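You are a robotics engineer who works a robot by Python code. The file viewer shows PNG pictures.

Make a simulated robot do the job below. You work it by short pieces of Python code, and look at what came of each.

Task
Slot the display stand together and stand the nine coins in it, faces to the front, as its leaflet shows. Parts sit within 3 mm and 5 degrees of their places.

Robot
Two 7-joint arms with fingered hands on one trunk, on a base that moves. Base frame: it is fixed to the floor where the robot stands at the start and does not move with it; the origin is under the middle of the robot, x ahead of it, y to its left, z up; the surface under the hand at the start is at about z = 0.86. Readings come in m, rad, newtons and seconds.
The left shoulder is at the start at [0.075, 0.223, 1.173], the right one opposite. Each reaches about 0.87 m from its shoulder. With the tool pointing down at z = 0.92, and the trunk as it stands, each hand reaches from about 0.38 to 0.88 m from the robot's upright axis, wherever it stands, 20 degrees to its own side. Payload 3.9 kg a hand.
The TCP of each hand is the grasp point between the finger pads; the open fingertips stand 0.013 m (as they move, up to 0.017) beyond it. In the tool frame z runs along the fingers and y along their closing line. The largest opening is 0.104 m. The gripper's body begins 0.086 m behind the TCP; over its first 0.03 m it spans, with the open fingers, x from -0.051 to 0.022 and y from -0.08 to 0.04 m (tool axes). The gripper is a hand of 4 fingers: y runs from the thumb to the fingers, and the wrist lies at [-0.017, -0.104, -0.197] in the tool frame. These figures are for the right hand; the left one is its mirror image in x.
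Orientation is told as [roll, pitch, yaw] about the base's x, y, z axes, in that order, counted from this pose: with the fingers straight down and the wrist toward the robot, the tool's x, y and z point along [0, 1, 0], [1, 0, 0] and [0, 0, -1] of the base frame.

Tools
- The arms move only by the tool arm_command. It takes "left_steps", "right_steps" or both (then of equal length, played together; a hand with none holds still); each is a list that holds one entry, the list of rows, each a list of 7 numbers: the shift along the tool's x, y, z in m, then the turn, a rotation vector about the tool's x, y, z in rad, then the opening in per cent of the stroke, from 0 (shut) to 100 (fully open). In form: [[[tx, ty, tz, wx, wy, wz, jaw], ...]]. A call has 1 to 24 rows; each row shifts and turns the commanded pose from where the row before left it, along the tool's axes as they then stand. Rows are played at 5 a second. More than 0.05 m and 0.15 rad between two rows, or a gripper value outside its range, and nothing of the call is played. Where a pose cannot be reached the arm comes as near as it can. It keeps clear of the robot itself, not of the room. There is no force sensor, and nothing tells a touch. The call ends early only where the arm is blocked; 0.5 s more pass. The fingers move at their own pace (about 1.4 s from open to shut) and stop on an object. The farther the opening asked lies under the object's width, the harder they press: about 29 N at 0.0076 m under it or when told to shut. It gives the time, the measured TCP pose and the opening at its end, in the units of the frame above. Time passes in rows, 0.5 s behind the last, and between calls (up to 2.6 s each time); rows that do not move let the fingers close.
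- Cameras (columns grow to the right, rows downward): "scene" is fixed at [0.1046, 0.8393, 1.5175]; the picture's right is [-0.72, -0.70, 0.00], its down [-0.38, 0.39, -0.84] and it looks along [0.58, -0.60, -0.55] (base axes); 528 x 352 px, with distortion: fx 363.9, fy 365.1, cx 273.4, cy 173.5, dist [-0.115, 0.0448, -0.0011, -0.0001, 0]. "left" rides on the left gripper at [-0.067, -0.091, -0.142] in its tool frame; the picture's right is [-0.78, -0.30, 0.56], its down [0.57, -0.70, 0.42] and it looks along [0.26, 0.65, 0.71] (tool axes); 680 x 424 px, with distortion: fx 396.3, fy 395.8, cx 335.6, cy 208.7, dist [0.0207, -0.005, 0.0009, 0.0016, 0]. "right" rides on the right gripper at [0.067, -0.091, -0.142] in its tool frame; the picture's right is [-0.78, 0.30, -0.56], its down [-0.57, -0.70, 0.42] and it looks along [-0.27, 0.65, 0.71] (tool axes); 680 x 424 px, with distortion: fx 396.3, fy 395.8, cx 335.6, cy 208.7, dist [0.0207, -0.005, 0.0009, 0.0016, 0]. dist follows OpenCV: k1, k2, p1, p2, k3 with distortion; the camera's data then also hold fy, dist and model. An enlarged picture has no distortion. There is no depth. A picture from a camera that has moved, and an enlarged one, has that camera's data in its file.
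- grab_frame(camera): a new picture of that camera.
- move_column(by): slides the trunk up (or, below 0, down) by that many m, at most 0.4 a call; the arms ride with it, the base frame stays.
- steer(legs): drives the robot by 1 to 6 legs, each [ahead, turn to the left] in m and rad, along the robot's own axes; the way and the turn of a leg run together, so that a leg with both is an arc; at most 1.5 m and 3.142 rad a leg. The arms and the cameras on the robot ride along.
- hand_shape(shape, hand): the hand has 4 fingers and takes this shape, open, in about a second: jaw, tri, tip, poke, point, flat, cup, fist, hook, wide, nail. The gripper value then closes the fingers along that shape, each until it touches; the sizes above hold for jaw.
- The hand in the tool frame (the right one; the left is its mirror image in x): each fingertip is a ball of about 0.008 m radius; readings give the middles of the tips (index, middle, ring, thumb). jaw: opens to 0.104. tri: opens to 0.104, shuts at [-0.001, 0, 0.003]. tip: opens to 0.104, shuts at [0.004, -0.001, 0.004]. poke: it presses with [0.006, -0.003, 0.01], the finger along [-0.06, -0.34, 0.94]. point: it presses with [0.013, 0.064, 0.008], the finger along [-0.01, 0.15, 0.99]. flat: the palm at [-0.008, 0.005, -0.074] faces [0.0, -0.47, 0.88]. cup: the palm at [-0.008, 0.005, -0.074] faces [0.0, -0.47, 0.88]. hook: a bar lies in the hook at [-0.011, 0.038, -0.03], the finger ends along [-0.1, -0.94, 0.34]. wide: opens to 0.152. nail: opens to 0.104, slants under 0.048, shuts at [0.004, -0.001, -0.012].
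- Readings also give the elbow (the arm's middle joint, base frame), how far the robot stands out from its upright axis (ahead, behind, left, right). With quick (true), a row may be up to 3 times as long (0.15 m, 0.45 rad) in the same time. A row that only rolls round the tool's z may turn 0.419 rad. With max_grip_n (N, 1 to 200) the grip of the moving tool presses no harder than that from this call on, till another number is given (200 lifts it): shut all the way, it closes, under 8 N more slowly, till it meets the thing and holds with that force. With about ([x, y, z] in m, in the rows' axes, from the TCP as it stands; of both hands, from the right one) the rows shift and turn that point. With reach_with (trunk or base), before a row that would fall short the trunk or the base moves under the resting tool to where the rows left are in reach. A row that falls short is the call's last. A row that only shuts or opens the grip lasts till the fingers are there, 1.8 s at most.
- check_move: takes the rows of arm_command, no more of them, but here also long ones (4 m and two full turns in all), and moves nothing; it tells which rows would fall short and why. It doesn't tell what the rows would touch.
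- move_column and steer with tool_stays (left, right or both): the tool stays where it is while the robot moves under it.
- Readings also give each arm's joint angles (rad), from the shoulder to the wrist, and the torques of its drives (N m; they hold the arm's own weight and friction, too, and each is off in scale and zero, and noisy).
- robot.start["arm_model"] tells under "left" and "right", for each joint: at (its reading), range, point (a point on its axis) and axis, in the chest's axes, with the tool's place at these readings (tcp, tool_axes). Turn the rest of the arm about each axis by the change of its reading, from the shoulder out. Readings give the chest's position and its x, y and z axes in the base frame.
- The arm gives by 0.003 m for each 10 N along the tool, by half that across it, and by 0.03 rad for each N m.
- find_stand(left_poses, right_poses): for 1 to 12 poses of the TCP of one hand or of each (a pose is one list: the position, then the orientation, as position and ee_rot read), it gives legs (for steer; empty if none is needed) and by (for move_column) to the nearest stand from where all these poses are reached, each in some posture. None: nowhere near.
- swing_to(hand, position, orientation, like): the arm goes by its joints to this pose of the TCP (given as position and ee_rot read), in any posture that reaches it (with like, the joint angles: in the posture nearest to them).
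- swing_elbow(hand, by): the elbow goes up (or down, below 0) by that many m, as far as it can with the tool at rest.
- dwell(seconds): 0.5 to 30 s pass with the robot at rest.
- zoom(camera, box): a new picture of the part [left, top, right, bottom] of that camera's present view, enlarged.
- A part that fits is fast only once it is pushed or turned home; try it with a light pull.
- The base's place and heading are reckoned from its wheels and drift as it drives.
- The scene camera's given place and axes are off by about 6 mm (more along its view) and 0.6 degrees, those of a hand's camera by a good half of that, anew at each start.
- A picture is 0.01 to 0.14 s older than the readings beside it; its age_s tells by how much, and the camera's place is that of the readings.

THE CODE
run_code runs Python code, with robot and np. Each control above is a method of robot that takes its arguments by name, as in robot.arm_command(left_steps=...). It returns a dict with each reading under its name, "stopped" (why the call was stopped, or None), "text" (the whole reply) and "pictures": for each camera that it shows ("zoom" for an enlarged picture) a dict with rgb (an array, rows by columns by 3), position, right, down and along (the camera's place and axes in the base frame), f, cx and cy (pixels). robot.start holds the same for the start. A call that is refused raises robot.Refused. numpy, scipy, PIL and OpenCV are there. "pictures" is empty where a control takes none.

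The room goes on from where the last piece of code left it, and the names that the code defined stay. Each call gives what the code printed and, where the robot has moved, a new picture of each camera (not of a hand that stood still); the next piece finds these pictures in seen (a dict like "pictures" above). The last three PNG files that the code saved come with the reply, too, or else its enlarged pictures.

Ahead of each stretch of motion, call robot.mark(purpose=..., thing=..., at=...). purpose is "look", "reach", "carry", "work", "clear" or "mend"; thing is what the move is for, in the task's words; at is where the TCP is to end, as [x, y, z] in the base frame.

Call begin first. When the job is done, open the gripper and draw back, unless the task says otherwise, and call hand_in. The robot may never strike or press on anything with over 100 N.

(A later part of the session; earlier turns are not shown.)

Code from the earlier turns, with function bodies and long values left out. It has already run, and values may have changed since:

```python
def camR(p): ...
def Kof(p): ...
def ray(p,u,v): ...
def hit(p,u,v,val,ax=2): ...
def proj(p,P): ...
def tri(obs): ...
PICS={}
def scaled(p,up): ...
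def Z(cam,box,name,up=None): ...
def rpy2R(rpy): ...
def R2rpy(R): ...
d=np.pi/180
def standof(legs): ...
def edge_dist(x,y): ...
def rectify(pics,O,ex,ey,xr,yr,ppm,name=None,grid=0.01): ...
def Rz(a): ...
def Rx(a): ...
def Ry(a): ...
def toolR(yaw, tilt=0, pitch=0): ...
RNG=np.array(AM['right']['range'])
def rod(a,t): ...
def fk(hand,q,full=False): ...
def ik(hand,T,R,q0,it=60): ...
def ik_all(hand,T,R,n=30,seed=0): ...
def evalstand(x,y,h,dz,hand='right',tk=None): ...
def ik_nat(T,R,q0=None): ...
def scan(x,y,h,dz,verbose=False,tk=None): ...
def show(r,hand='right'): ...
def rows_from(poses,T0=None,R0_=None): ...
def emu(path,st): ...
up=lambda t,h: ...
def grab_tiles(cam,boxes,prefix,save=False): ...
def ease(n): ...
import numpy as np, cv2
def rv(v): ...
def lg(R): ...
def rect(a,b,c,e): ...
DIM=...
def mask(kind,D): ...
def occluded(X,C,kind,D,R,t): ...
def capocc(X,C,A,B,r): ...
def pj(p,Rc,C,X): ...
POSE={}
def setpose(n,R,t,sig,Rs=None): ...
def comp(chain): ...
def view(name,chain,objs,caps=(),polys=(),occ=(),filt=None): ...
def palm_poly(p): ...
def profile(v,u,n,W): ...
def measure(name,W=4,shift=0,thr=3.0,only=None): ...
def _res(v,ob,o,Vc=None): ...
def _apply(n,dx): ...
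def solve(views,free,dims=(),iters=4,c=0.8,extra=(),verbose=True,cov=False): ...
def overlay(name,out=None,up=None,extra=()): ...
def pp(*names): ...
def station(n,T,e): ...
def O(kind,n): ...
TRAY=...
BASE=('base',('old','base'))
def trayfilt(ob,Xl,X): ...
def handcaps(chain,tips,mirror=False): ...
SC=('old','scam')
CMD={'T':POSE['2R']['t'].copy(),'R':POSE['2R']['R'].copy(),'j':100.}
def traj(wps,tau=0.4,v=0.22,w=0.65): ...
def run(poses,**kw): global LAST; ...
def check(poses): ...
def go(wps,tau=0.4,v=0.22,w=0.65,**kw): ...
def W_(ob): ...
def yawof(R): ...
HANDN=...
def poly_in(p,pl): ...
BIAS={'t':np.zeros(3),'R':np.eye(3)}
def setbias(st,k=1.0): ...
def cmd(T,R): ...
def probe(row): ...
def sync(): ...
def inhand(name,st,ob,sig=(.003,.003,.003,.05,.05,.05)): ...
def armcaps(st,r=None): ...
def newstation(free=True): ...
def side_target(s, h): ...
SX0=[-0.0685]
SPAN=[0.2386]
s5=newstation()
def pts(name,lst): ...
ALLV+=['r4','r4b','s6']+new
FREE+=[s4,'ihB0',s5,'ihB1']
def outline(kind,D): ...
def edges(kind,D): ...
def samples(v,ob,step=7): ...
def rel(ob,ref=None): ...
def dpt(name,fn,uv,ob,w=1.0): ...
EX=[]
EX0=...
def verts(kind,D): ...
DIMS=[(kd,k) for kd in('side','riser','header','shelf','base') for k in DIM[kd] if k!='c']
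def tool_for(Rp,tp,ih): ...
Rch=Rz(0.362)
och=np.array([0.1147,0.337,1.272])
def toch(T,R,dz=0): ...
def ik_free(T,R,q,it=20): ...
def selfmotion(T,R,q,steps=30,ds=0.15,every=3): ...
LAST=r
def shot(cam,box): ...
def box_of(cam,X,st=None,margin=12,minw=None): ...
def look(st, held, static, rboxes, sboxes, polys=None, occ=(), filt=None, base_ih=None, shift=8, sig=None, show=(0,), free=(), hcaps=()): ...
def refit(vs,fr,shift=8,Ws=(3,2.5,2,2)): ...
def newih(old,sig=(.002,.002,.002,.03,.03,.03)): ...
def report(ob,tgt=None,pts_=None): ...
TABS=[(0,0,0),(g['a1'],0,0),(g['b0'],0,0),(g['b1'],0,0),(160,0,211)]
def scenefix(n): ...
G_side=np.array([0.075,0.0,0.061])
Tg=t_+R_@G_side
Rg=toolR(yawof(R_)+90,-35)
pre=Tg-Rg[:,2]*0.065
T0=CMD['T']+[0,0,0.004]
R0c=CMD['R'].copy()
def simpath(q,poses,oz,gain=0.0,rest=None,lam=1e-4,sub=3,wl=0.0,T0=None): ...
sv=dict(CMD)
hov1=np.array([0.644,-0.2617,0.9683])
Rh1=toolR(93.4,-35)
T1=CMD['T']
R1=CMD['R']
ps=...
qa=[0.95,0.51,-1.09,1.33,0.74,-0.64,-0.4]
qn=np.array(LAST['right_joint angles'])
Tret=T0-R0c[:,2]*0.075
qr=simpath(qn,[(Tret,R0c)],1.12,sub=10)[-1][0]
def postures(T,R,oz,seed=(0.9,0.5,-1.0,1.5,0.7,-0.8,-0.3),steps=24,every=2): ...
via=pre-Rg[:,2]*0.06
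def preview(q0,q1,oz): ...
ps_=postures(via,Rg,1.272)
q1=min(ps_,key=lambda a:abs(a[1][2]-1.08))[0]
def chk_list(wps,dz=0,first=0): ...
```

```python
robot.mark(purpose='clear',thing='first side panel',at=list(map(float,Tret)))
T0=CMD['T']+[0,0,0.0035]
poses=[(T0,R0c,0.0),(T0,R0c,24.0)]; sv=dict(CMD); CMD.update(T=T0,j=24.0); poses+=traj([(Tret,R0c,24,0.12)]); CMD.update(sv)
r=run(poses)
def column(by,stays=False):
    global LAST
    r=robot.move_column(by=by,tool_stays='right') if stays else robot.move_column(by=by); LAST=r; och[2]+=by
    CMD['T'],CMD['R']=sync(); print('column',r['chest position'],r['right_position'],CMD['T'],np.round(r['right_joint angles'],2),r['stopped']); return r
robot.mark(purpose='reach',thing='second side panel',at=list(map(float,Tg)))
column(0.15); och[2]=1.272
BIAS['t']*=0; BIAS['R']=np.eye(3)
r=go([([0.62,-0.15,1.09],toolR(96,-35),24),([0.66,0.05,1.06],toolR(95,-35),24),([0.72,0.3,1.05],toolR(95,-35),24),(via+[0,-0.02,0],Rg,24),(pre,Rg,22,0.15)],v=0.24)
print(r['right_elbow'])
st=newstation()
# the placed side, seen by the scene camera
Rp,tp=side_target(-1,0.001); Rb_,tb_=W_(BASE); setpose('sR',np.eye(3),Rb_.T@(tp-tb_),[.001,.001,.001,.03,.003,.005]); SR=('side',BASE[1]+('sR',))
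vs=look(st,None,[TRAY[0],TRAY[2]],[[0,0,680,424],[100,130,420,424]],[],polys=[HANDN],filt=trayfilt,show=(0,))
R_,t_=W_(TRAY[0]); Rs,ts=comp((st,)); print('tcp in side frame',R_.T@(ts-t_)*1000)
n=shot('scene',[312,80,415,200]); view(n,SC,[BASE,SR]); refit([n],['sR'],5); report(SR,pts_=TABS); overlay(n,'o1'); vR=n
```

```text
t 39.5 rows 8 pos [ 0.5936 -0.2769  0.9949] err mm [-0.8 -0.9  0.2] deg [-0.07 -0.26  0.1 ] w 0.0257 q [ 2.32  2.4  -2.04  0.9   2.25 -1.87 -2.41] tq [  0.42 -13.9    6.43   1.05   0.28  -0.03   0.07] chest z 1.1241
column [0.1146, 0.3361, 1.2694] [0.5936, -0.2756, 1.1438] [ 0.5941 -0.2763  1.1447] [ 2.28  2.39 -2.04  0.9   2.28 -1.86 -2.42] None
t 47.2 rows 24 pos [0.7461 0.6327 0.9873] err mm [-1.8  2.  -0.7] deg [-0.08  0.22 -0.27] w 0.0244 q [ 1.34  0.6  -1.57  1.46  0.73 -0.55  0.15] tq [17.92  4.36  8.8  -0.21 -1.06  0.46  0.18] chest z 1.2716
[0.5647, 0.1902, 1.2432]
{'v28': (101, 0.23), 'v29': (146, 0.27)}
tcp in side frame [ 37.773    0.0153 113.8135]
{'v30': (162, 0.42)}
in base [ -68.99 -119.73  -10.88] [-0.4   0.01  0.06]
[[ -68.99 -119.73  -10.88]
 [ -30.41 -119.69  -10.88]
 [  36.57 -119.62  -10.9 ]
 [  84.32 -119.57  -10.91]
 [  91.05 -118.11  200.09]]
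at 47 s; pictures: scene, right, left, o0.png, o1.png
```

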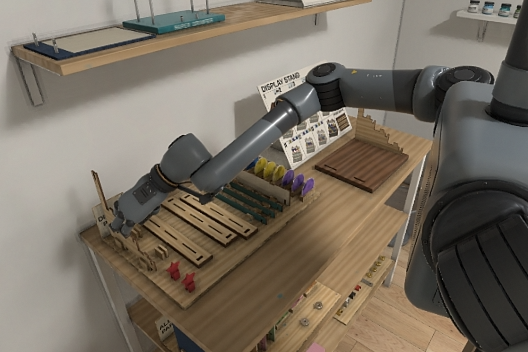

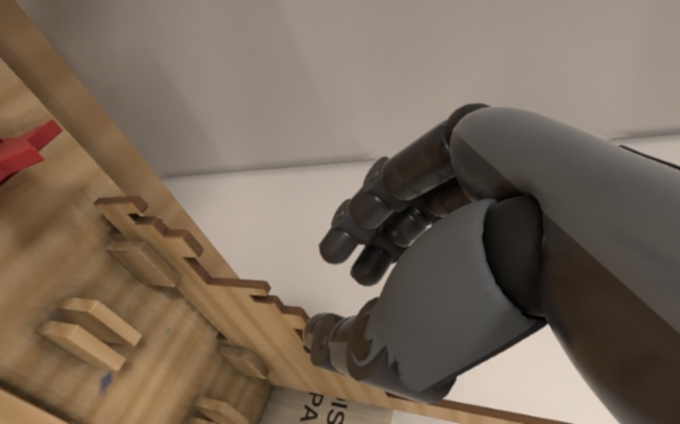

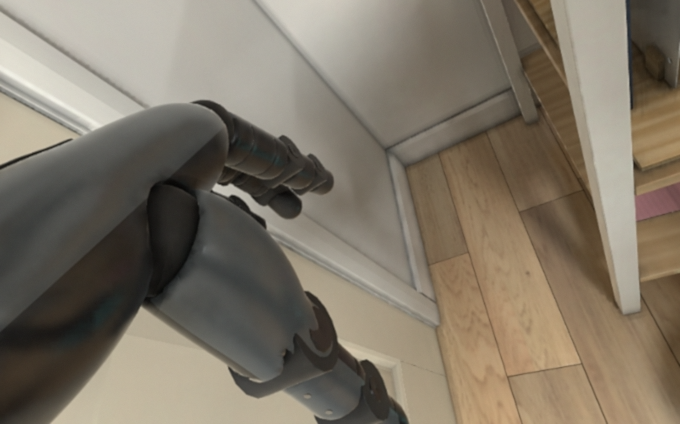

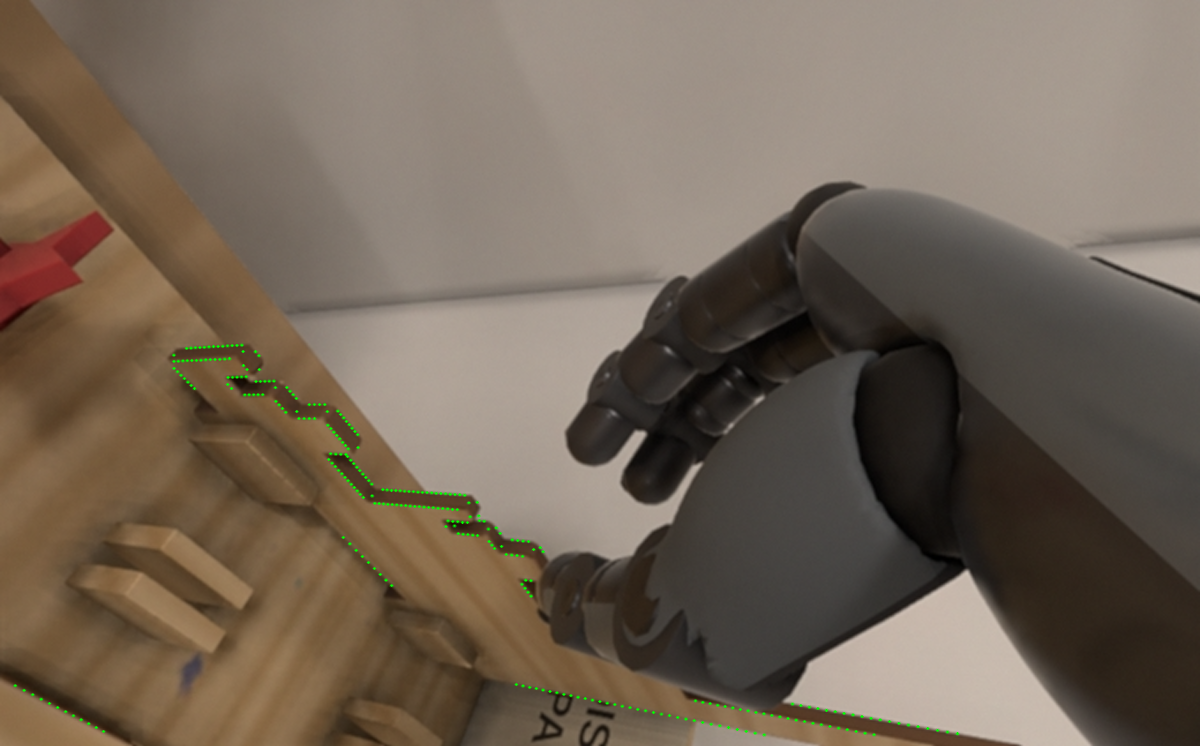

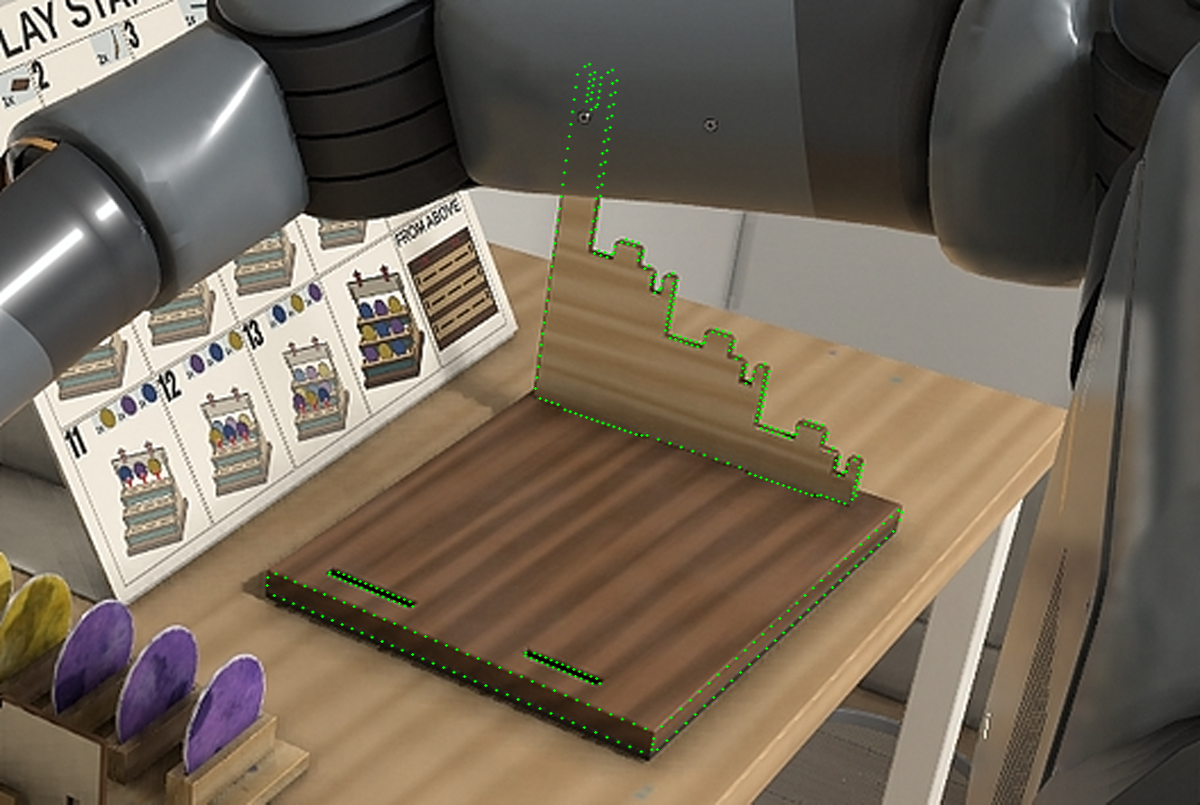

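```python
print(POSE['ihB1']['R']@toolR(90,-35), np.degrees(lg(POSE['ihB1']['R']@toolR(90,-35))))
NAT=rv(np.radians([4.7,0,3.4])); NOFF=0.0028
def grasp_pose(X,Rnom):
    return np.array(X)+Rnom[:,1]*NOFF, Rnom@NAT.T
Tg,Rg=grasp_pose(t_+R_@G_side,toolR(yawof(R_)+90,-35)); print(Tg,np.degrees(R2rpy(Rg)))
Rp,tp=side_target(1,0.022); hov,Rh=grasp_pose(tp+Rp@G_side,toolR(yawof(Rp)+90,-36)); print(hov)
sv=dict(CMD); CMD.update(T=Tg,R=Rg,j=0)
carry=[(Tg+[0,0,0.05],Rg,0,0.07),(Tg+[-0.02,-0.06,0.095],Rg,0),([0.74,0.3,1.04],Rg,0),([0.66,0.08,1.04],Rh,0),(hov+[0,0.01,0.05],Rh,0),(hov,Rh,0,0.1)]
ps=traj(carry,v=0.24); CMD.update(sv); print(len(ps))
for q,e,m in postures(Tg,Rg,1.272):
    if e[2]<1.2:
        o=simpath(q,ps,1.272); Q=np.array([a for a,b in o]); mg=np.minimum(Q-RNG[:,0],RNG[:,1]-Q).min(0)
        print(np.round(e,2),'->',np.round(o[-1][0],2),np.round(o[-1][1],2),'margins',np.round(mg,2),'elbow zmin',round(min(b[2] for a,b in o),2))
```

```text
[[ 0.9978 -0.0567  0.0335]
 [ 0.0593  0.9949 -0.0815]
 [-0.0287  0.0833  0.9961]] [4.7325 1.7877 3.3279]
[0.7848 0.6371 0.9348] [-35.0908  -1.897  100.9782]
[ 0.6228 -0.0265  0.9548]
23
[0.55 0.21 1.2 ] -> [ 1.42  2.23 -2.15  1.83  3.   -0.79 -2.73] [ 0.3  -0.11  1.37] margins [ 1.54  0.22  0.41  0.25 -0.14  1.21  0.28] elbow zmin 1.2
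[0.54 0.21 1.17] -> [ 1.01  2.16 -1.84  1.8   3.24 -0.8  -2.88] [ 0.32 -0.1   1.39] margins [ 1.83  0.27  0.73  0.26 -0.37  1.21  0.12] elbow zmin 1.17
[0.52 0.21 1.14] -> [ 0.56  2.13 -1.45  1.77  3.42 -0.83 -2.99] [ 0.34 -0.09  1.4 ] margins [ 1.32  0.28  1.11  0.3  -0.56  1.18  0.01] elbow zmin 1.14
[0.5  0.22 1.12] -> [-0.73  0.84  0.7   1.97  1.88 -1.22 -1.98] [ 0.19 -0.1   1.14] margins [0.4  0.69 1.7  0.27 0.95 0.77 1.02] elbow zmin 1.12
[0.48 0.24 1.1 ] -> [-0.55  0.64  0.77  1.99  1.68 -1.44 -1.93] [ 0.2  -0.06  1.08] margins [0.6  0.58 1.74 0.25 1.15 0.54 1.07] elbow zmin 1.07
[0.46 0.26 1.08] -> [-0.37  0.46  0.86  2.    1.51 -1.66 -1.92] [ 0.22 -0.01  1.04] margins [0.78 0.46 1.67 0.25 1.31 0.31 1.08] elbow zmin 1.03
[0.44 0.29 1.08] -> [-0.19  0.32  0.96  2.    1.35 -1.87 -1.95] [0.26 0.03 1.01] margins [0.96 0.33 1.58 0.25 1.47 0.1  1.05] elbow zmin 1.0
[0.42 0.31 1.08] -> [-0.01  0.21  1.08  2.    1.18 -2.05 -2.01] [0.3  0.08 0.99] margins [ 1.14  0.2   1.47  0.25  1.64 -0.1   0.99] elbow zmin 0.99
[0.41 0.33 1.09] -> [ 0.16  0.14  1.19  1.99  1.   -2.19 -2.09] [0.34 0.11 1.  ] margins [ 1.31  0.05  1.36  0.27  1.83 -0.27  0.91] elbow zmin 1.0
at 47 s; pictures: none, as the robot has not moved
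```

```python
r=robot.swing_elbow(hand='right',by=-0.14); show(r); LAST=r
T_,Rq=sync(); print(T_-CMD['T'],np.degrees(lg(Rq@CMD['R'].T))); CMD['T'],CMD['R']=T_,Rq
mid=Tg-Rg[:,2]*0.045
poses=traj([(mid,Rg,22,0.06),(Tg,Rg,22,0.08)],w=0.35); poses.append((poses[-1][0],poses[-1][1],0.0))
print(check(poses))
r=run(poses); print(r['right_elbow'])
sv=dict(CMD); print(check(traj(carry,v=0.24)))
o=simpath(r['right_joint angles'],traj(carry,v=0.24),1.272); print(np.round(o[-1][0],2),o[-1][1])
```

```text
t 48.6 stop None pos [0.7466 0.6324 0.9881] rpy [-34.84   0.    95.74] w 0.0246 q [ 0.848  0.297 -0.819  1.414  0.546 -0.93  -0.487] elb [0.5007 0.2146 1.1038] chest [0.115, 0.336, 1.2711] base [0.1148, 0.3386, 0.362]
[-0.0002 -0.0004  0.0001] [-0.0101 -0.0003  0.0044]
every row is in reach
t 52.0 rows 8 pos [0.7844 0.6364 0.9342] err mm [-0.4 -0.7 -0.6] deg [ 0.09  0.39 -0.01] w 0.0 q [ 0.9   0.27 -0.84  1.15  0.78 -0.71 -0.76] tq [19.22  1.45  6.23  4.48 -0.94  0.87  0.07] chest z 1.2712
[0.502, 0.2278, 1.1137]
every row is in reach
[-0.7   0.81  0.71  1.97  1.85 -1.25 -1.97] [ 0.1903 -0.0969  1.1331]
at 52 s; pictures: scene, right
```

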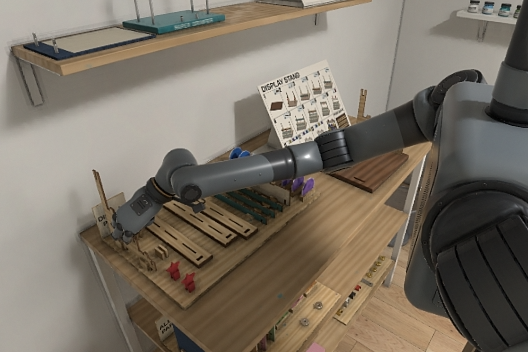

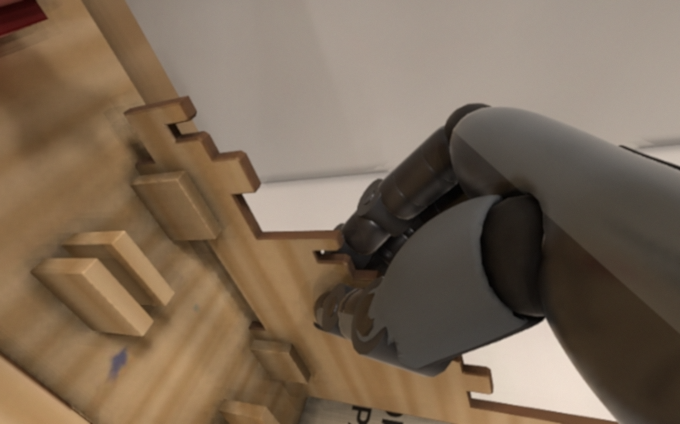

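```python
robot.mark(purpose='carry',thing='second side panel',at=list(map(float,hov-[0,0,0.021])))
r=robot.swing_elbow(hand='right',by=-0.02); show(r); LAST=r
o=simpath(r['right_joint angles'],traj(carry,v=0.24),1.272); print(np.round(o[-1][0],2),o[-1][1])
r=go(carry,v=0.24); print(r['right_elbow'])
st=newstation(); ih=newih('ihB1',(.004,.004,.004,.06,.06,.06)); ob=('side',(st,ih))
vs=look(st,ob,[BASE,SR],[[0,0,680,424],[40,100,250,260],[170,290,340,410]],[[305,90,415,200]],show=(0,3),shift=14)
report(ob,pts_=TABS); print((POSE[st]['t']-CMD['T'])*1000,(POSE[st]['t']-POSE[st]['t0'])*1000)
R,t=comp((ih,)); print('tcp in side',-R.T@t*1000,'in tool',np.degrees(lg(R@toolR(90,-35))))
```

```text
t 52.7 stop None pos [0.7841 0.6365 0.9343] rpy [-34.61  -2.06 100.96] w 0.0 q [ 0.833  0.166 -0.667  1.129  0.686 -0.785 -0.88 ] elb [0.4815 0.2429 1.0964] chest [0.1152, 0.3361, 1.2715] base [0.1148, 0.3386, 0.362]
[-0.54  0.63  0.77  1.99  1.67 -1.46 -1.93] [ 0.2005 -0.0589  1.0786]
t 57.7 rows 23 pos [ 0.6222 -0.0266  0.9536] err mm [-0.6 -0.1 -1.2] deg [-0.27  0.06  0.11] w 0.0 q [-0.56  0.65  0.76  1.99  1.69 -1.43 -1.93] tq [0.   9.45 6.51 4.5  0.14 0.54 0.11] chest z 1.2717
[0.1991, -0.0641, 1.0874]
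{'v32': (303, 0.43), 'v33': (279, 0.35), 'v34': (132, 0.18), 'v35': (273, 0.33)}
in base [-68.23 118.22   7.91] [-0.72 -1.19 -0.38]
[[-68.23 118.22   7.91]
 [-29.66 117.97   8.72]
 [ 37.3  117.53  10.11]
 [ 85.04 117.22  11.1 ]
 [ 87.37 119.85 222.17]]
[-0.4179  0.2375 -0.6264] [-0.1337  0.2881 -0.0077]
tcp in side [74.6857  4.367  60.9506] in tool [ 5.3507 -0.2993  3.4806]
at 58 s; pictures: scene, right, o0.png, o1.png
```

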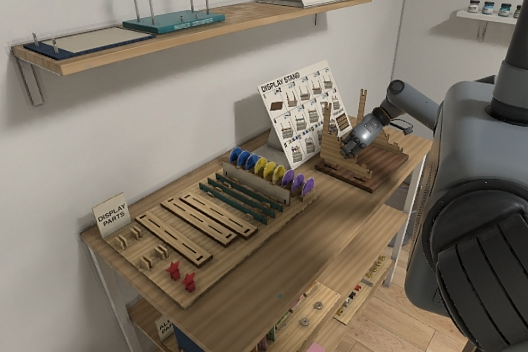

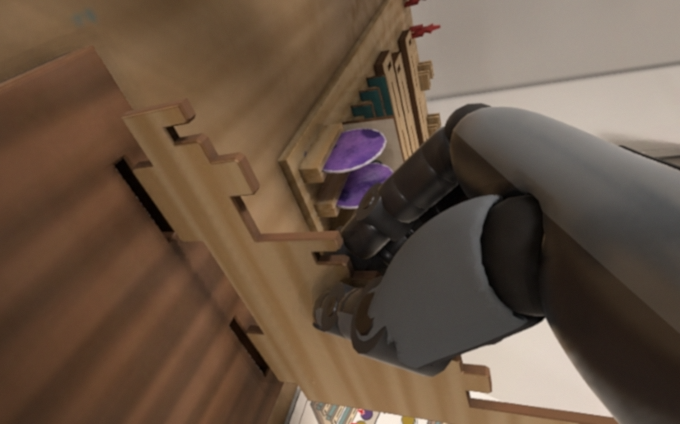

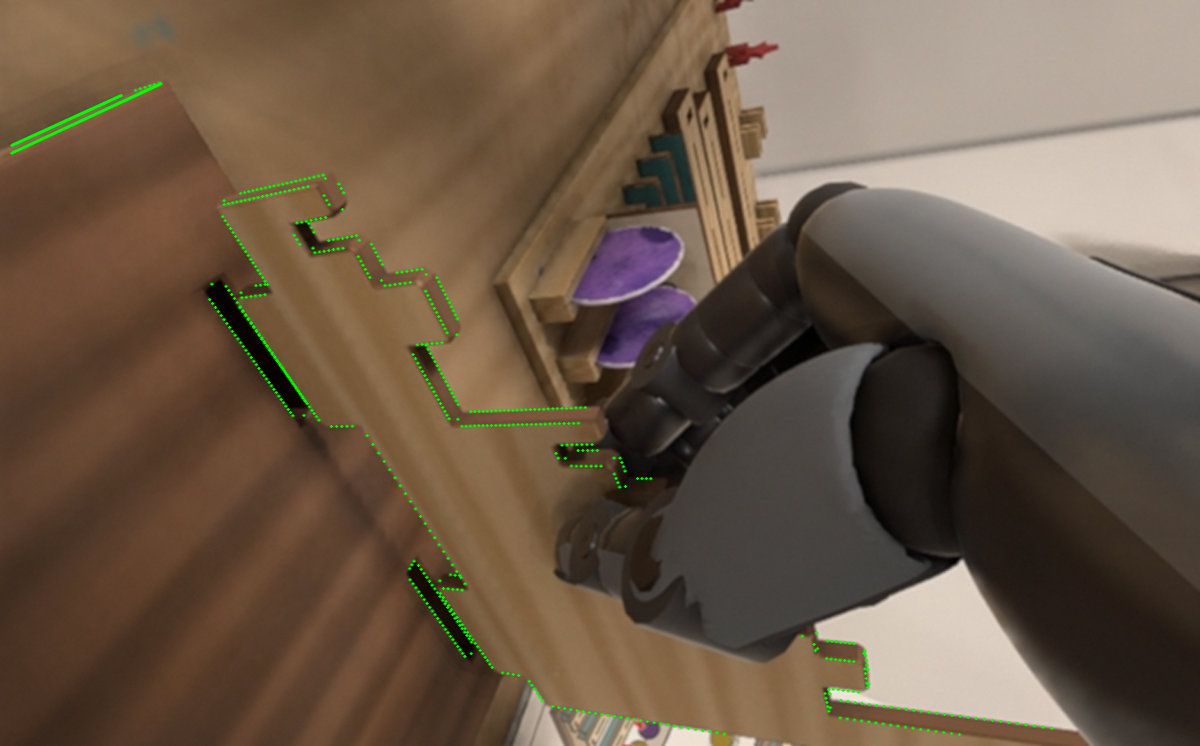

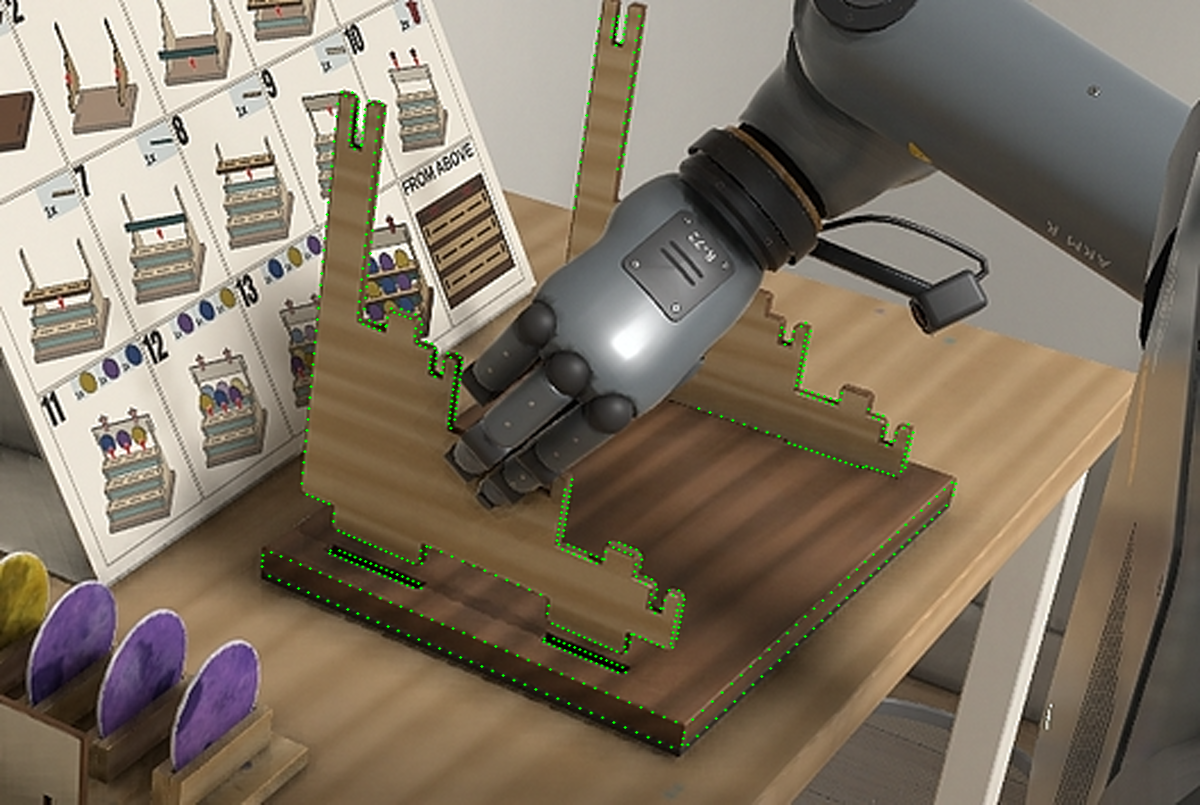

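```python
SPAN[0]=0.2402; SX0[0]=-0.0691
ALLV+=vs+[vR]; FREE+=[st,ih,'sR']
solve(ALLV,FREE,DIMS,iters=2,extra=EX+EX0,verbose=False)
for n in vs: measure(n,W=2)
solve(ALLV,FREE,DIMS,iters=2,extra=EX+EX0,verbose=False)
report(ob,pts_=TABS); report(SR); pp('heR',BASE[1]); print({a:round(float(b),1) for a,b in DIM['base'].items()})
setbias(st)
A1=cmd(*tool_for(*side_target(1,0.015),ih)); B=cmd(*tool_for(*side_target(1,-0.002),ih))
robot.mark(purpose='work',thing='second side panel into the base slots',at=list(map(float,B[0])))
r=go([(*A1,0,0.015),(*B,0,0.02)],tau=0.2,w=0.15)
st=newstation(False); ih=newih(ih,(.004,.004,.004,.04,.04,.04)); ob=('side',(st,ih))
vs=look(st,ob,[BASE,SR],[[0,0,680,424],[40,100,250,260],[170,290,340,410]],[[305,90,415,200]],show=(1,3),shift=8)
report(ob,pts_=TABS); print((POSE[st]['t']-CMD['T'])*1000,(POSE[st]['t']-POSE[st]['t0'])*1000)
```

```text
in base [-68.33 118.27   7.81] [-0.76 -1.23 -0.41]
[[-68.33 118.27   7.81]
 [-29.76 118.     8.64]
 [ 37.2  117.52  10.07]
 [ 84.94 117.18  11.1 ]
 [ 87.12 119.96 222.18]]
in base [ -69.07 -119.8   -10.93] [-0.29  0.01  0.08]
heR [  66.9  -88.7 -141.2] [ 30.68  33.6  159.5 ]
('old', 'base') [ 624.2 -149.3  884.1] [ 0.   -0.    3.34]
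{'t': 14.3, 'Lx': 219.7, 'Ly': 278.9, 'S': 239.5, 'w': 5.5, 'a0': -70.5, 'a1': -29.8, 'b0': 34.9, 'b1': 85.1, 'c': 1.2, 'e': 1.1}
t 59.6 rows 8 pos [ 0.6242 -0.0258  0.9328] err mm [ 1.  -0.9  1.4] deg [-0.1  -0.37 -0.12] w 0.0 q [-0.54  0.64  0.72  1.94  1.68 -1.42 -1.96] tq [-0.78  9.17  5.3   4.02 -0.13  0.17  0.13] chest z 1.2722
{'v37': (279, 0.42), 'v38': (208, 0.22), 'v39': (63, 0.12), 'v40': (214, 0.47)}
in base [-69.03 119.22 -11.96] [-0.78  0.02 -0.01]
[[-69.03 119.22 -11.96]
 [-30.45 119.21 -11.98]
 [ 36.53 119.2  -12.  ]
 [ 84.28 119.19 -12.01]
 [ 91.04 122.06 198.96]]
[-0.2797  0.1988  1.0765] [-1.2831  1.0747 -0.2848]
at 60 s; pictures: scene, right, o0.png, o1.png
```

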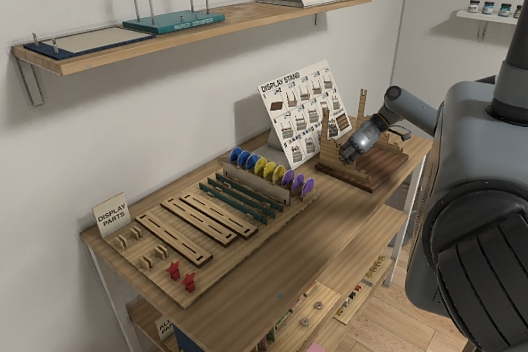

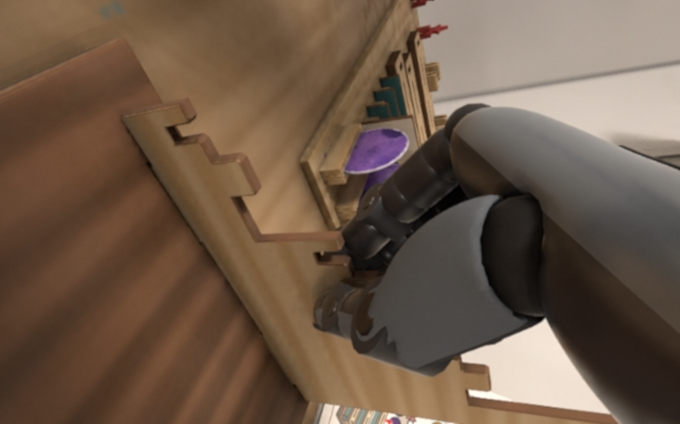

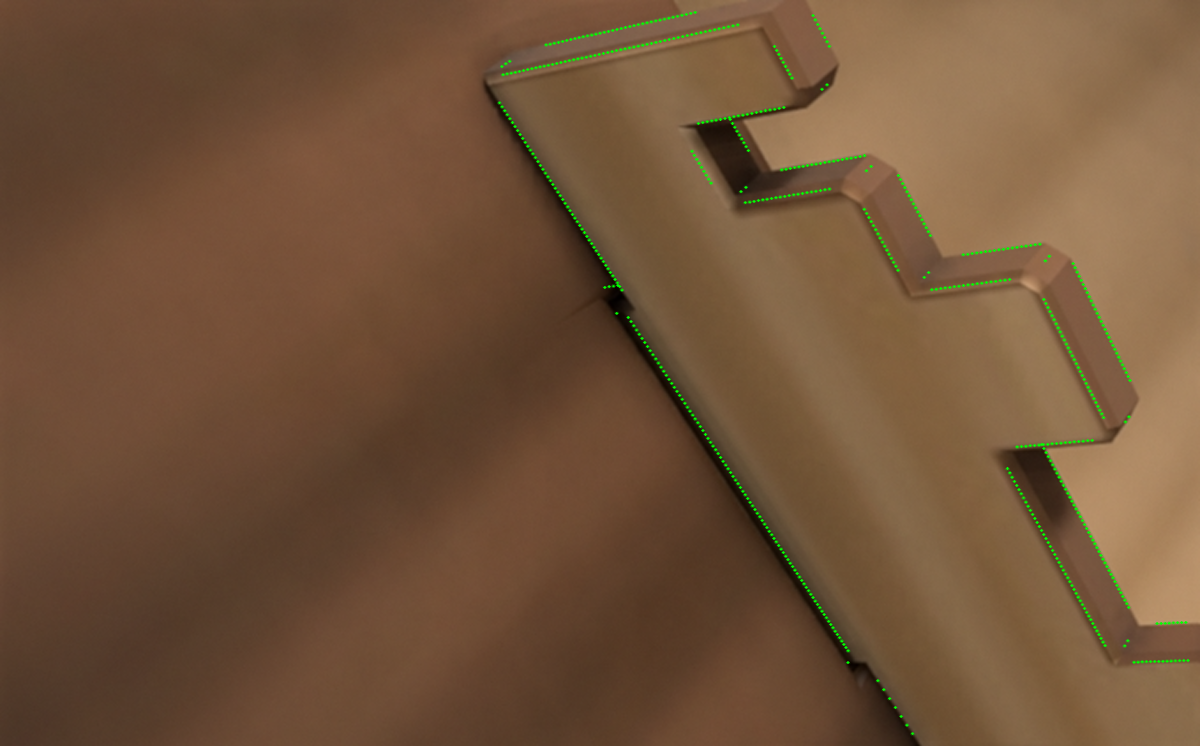

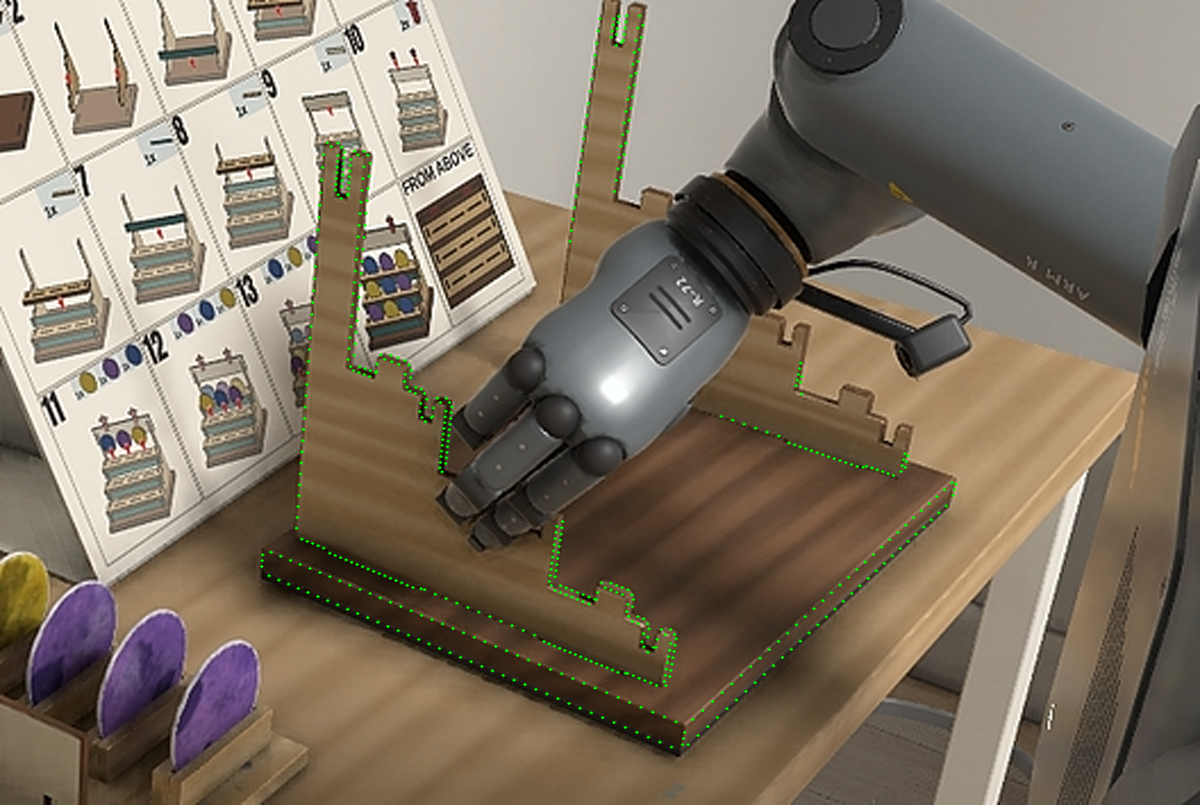

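```python
print(LAST['right_fingertips'])
ALLV+=vs; FREE+=[st,ih]
def tipcon(ih,tips,axis,sig=0.0008):
    tp=np.array(tips); mid=((tp[0]+tp[1])/2+tp[3])/2
    def f():
        R,t=comp((ih,)); return np.array([R[:,axis]@(mid-t)/sig])
    return (f,[ih],[])
TC=[tipcon('ihB1',[[0.0068,0.0078,0.0043],[-0.0115,0.007,0.0025],[0,0,0],[0.0009,-0.0057,0.0015]],1),tipcon('ihB0',[[0.0068,0.0087,0.004],[-0.011,0.0071,0.0042],[0,0,0],[0.0001,-0.0071,0.0021]],1),tipcon(ih,LAST['right_fingertips'],1)]
print([f[0]()*0.8 for f in TC])
for n in ('ihB0','ihB1',ih,FREE[-4]): POSE[n]['sig']=np.array([.02]*3+[.2]*3)
cv_=solve(ALLV,FREE,DIMS,iters=3,extra=EX+EX0+TC,verbose=False,cov=True); print(cv_['heR'])
print([f[0]()*0.8 for f in TC]); pp('heR',BASE[1],'old','scam'); report(ob); report(SR)
for n in FREE:
    if n.endswith('R') and n[0].isdigit(): print(n,(POSE[n]['t']-POSE[n]['t0'])*1000,np.degrees(lg(POSE[n]['R']@POSE[n]['R0'].T)))
print(pj(PICS['r3b'],POSE['heR']['R'],POSE['heR']['t'],np.array([[0.0084,0.0169,0.0038],[-0.0111,0.0159,0.0029],[-0.0009,-0.0192,0.0024]])))
```

```text
[[0.0067, 0.0064, 0.0047], [-0.0119, 0.0054, 0.0034], [-0.0289, -0.0052, -0.0647], [-0.0007, -0.0085, 0.0025]]
[array([3.0424]), array([1.4611]), array([3.5388])]
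[1.04 0.47 1.59 0.05 0.04 0.06]
[array([0.6224]), array([-0.6558]), array([1.0578])]
heR [  67.2  -86.6 -138.3] [ 30.71  33.6  159.47]
('old', 'base') [ 625.6 -147.1  881.6] [ 0.   -0.    3.35]
old [2.1 0.8 0. ] [-0.   -0.    0.33]
scam [  96.8  848.3 1525.9] [-122.93   -0.06 -136.09]
in base [-69.04 119.19 -11.92] [-0.79  0.04  0.01]
in base [ -69.09 -119.85  -10.9 ] [-0.3   0.01  0.11]
0R [-0.7561  0.4003  0.7498] [-0.0317 -0.0002 -0.0079]
1R [ 0.8311 -0.4862  0.5799] [ 0.0318 -0.0552  0.0174]
2R [ 0.6476 -0.9402  0.9985] [-0.015  -0.0372  0.0234]
3R [ 0.2688 -0.8633 -0.6026] [-0.0038  0.0108 -0.0907]
4R [-1.1775  0.6825 -0.0793] [-0.0255  0.0109 -0.0284]
5R [ 0.5073  0.3195 -0.819 ] [0.0007 0.0529 0.056 ]
10R [ 0.2225 -0.0709 -0.0005] [ 0.0064  0.0378 -0.0543]
11R [-0.8845  0.7304 -0.2179] [-0.008   0.0068  0.0619]
[[536.1484 320.7942]
 [620.9929 380.71  ]
 [518.2805 527.8976]]
at 60 s; pictures: none, as the robot has not moved
```

```python
def tippt(name,X,uv,sig=5):
    p=PICS[name]; return (lambda:(pj(p,POSE['heR']['R'],POSE['heR']['t'],np.array([X]))[0]-np.array(uv))/sig,['heR'],[])
TC+=[tippt('r3b',[0.0084,0.0169,0.0038],(542,325),7),tippt('r3b',[-0.0111,0.0159,0.0029],(627,385),7)]
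solve(ALLV,FREE,DIMS,iters=2,extra=EX+EX0+TC,verbose=False); pp('heR',BASE[1])
def toolhit(name,u,v,x):
    p=PICS[name]; r=POSE['heR']['R']@np.array([(u-p['cx'])/p['f'],(v-p['cy'])/p['f'],1]); o=POSE['heR']['t']; return np.round((o+r*(x-o[0])/r[0])*1000,1)
print('22%: index PIP',toolhit('r3b',652,118,0.019),'DIP',toolhit('r3b',560,232,0.018),'MCP',toolhit('r3',845,222,0.012),'thumb DIP',toolhit('r3b',515,535,0.010),'thumb PIP',toolhit('r3b',615,560,0.012),'thumb base',toolhit('r3',925,440,0.01))
print('shut: index PIP',toolhit('r5b',945,160,0.019),'thumb DIP',toolhit('r5b',853,440,0.010),'thumb PIP',toolhit('r5b',938,470,0.012))
def toolhit_s(name,st,u,v,x):
    p=PICS[name]; Rc,C=comp(SC); R,t=comp((st,)); r=R.T@Rc@np.array([(u-p['cx'])/p['f'],(v-p['cy'])/p['f'],1]); o=R.T@(C-t); return np.round((o+r*(x[1]-o[x[0]])/r[x[0]])*1000,1)
for nm,uv in {'idx MCP':(752,400),'mid MCP':(700,352),'ring MCP':(668,298),'mid PIP':(598,452),'ring PIP':(603,372),'cam':(1160,285)}.items(): print(nm,toolhit_s('s7b',s5,*uv,(1,0.032 if nm!='cam' else -0.1)))
```

```text
heR [  67.9  -86.5 -137.9] [ 30.71  33.6  159.47]
('old', 'base') [ 625.2 -147.1  880.9] [ 0.   -0.    3.35]
22%: index PIP [ 19.   34.8 -34.4] DIP [ 18.   22.3 -13. ] MCP [ 12.  37. -77.] thumb DIP [ 10.  -30.2 -18. ] thumb PIP [ 12.  -40.4 -47.2] thumb base [ 10.  -24.5 -93.6]
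shut: index PIP [ 19.   25.3 -33.8] thumb DIP [ 10.  -15.  -16.8] thumb PIP [ 12.  -28.9 -44.9]
idx MCP [ 12.5  32.  -82.6]
mid MCP [-12.9  32.  -79.8]
ring MCP [-35.1  32.  -84.5]
mid PIP [-10.8  32.  -21.4]
ring PIP [-31.5  32.  -45.1]
cam [  71.3 -100.  -157.7]
at 60 s; pictures: none, as the robot has not moved
```

```python
from scipy.spatial import cKDTree
_cl={}
def cloud(kind,step=2.5):
    key=(kind,step,tuple(np.round(list(DIM[kind].values()),0)))
    if key not in _cl:
        M,lo,hi,w,ax=mask(kind,DIM[kind]); s=int(step*5); G=np.zeros_like(M); G[::s,::s]=1
        edge=M-cv2.erode(M,np.ones((3,3),np.uint8)); a=np.argwhere((M>0)&(G>0)); e=np.argwhere(edge>0); e=e[(e.sum(1)%8)==0]
        P2=lambda a:a[:,::-1]/5+lo
        L=[np.c_[P2(a),np.full(len(a),z)] for z in w]+[np.c_[P2(e),np.full(len(e),z)] for z in np.linspace(w[0],w[1],int((w[1]-w[0])/2)+2)]
        Q=np.vstack(L); X=np.zeros_like(Q); X[:,list(ax)]=Q; _cl[key]=X/1000
    return _cl[key]
def wcloud(ob): R,t=comp(ob[1]); return cloud(ob[0])@R.T+t
def quad(a,u,v,step=0.006):
    a,u,v=map(np.array,(a,u,v)); return np.array([a+u*i+v*j for i in np.linspace(0,1,int(np.linalg.norm(u)/step)+2) for j in np.linspace(0,1,int(np.linalg.norm(v)/step)+2)])
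def hand_spheres(o,shape='tri'):
    ch=[[((0.011,0.034,-0.08),.011),((0.009,0.025+.42*o,-0.034),.0115),((0.008,0.014+.45*o,-0.014),.0095),((0.007,0.008+o/2,0.004),.008)],
        [((-0.013,0.034,-0.08),.011),((-0.012,0.030+.42*o,-0.030),.0115),((-0.011,0.017+.45*o,-0.012),.0095),((-0.011,0.008+o/2,0.004),.008)],
        [((-0.035,0.034,-0.082),.011),((-0.032,0.03,-0.043),.011),((-0.031,0.005,-0.043),.01),((-0.03,-0.006,-0.056),.008)] if shape=='tri' else [((-0.035,0.034,-0.082),.011),((-0.033,0.025+.42*o,-0.036),.0115),((-0.031,0.014+.45*o,-0.016),.0095),((-0.03,0.008+o/2,0.0),.008)],
        [((0,-0.03,-0.094),.024),((0,-0.029-.45*o,-0.045),.014),((0,-0.016-.55*o,-0.017),.011),((0,-0.008-o/2,0.003),.008)],
        [((0.005,0.022,-0.095),.018),((0.0,-0.06,-0.14),.024)],[((-0.033,0.022,-0.095),.018),((-0.03,-0.06,-0.14),.024)],
        [((-0.017,-0.07,-0.15),.04),((-0.017,-0.104,-0.197),.052)],[((0.02,-0.085,-0.165),.012),((0.071,-0.1,-0.157),.012)],[((0.071,-0.1,-0.157),.03),((0.071,-0.1,-0.158),.03)]]
    S=[];N=[]
    for nm,c in zip(['index','middle','ring','thumb','palm','palm','wrist','cam','cam'],ch):
        for (a,ra),(b,rb) in zip(c[:-1],c[1:]):
            for s in np.linspace(0,1,5): S.append(np.r_[np.array(a)*(1-s)+np.array(b)*s,ra*(1-s)+rb*s]); N.append(nm)
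    return np.array(S),N
def scene_hit(name,u,v,z):
    p=dict(PICS[name]); Rc,C=comp(SC); p.update(position=C,right=Rc[:,0],down=Rc[:,1],along=Rc[:,2]); return hit(p,u,v,z)
ZTR=comp(TRAY[2][1])[1][2]; print('tray top',ZTR)
lbl=scene_hit('s7',130,628,0.866); lbr=scene_hit('s7',524,366,0.866); print('leaflet bottom',lbl,lbr)
ltl=np.array([0.93,0.075,1.105]); nL=np.cross(lbr-lbl,[0,0,1]); nL/=-np.linalg.norm(nL)*np.sign(-nL[0])
STATIC={'leaflet':quad(lbl,lbr-lbl,nL*0.15+[0,0,0.245]),'wallshelf':quad([0.755,0.68,1.325],[0.09,-1.15,0],[0.25,0.02,0],0.015),
        'table':quad([0.41,0.65,0.863],[0.095,-1.15,0],[0.58,0.048,0],0.008),'tray':quad([0.565,0.67,ZTR],[0.053,-0.575,0],[0.33,0.03,0],0.005)}
print(nL)
# coins: first guess from two views
def coin_guess(k): return np.array([0.626,0.157,ZTR+0.040])+Rz(5.4*d)[:,0]*0.0338*k
for k in range(9): setpose(f'c{k}',Rz(5.4*d),comp(('old','tray'))[0].T@(coin_guess(k)-comp(('old','tray'))[1]),[.01,.01,.01,1e-4,.05,.02],Rz(5.1*d))
COINS=[O('coin',f'c{k}') for k in range(9)]
for n in ('S1_1','S1_4','S1_0'):
    view('c'+n,SC,[]) if False else None
PICS['cS']=PICS['S1_4']; view('cS',SC,COINS,occ=[TRAY[8]]); PICS['cL']=PICS['l1a']; view('cL',('old','1L','heL'),COINS); PICS['cR']=PICS['r1a']; view('cR',('old','1R','heR'),COINS)
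overlay('cS','o0');overlay('cL','o1');overlay('cR','o2')
```

```text
tray top 0.8703509083159837
leaflet bottom [0.7791 0.0538 0.866 ] [ 0.8082 -0.3501  0.866 ]
[ 0.9974  0.0718 -0.    ]
at 60 s; pictures: o0.png, o1.png, o2.png
```

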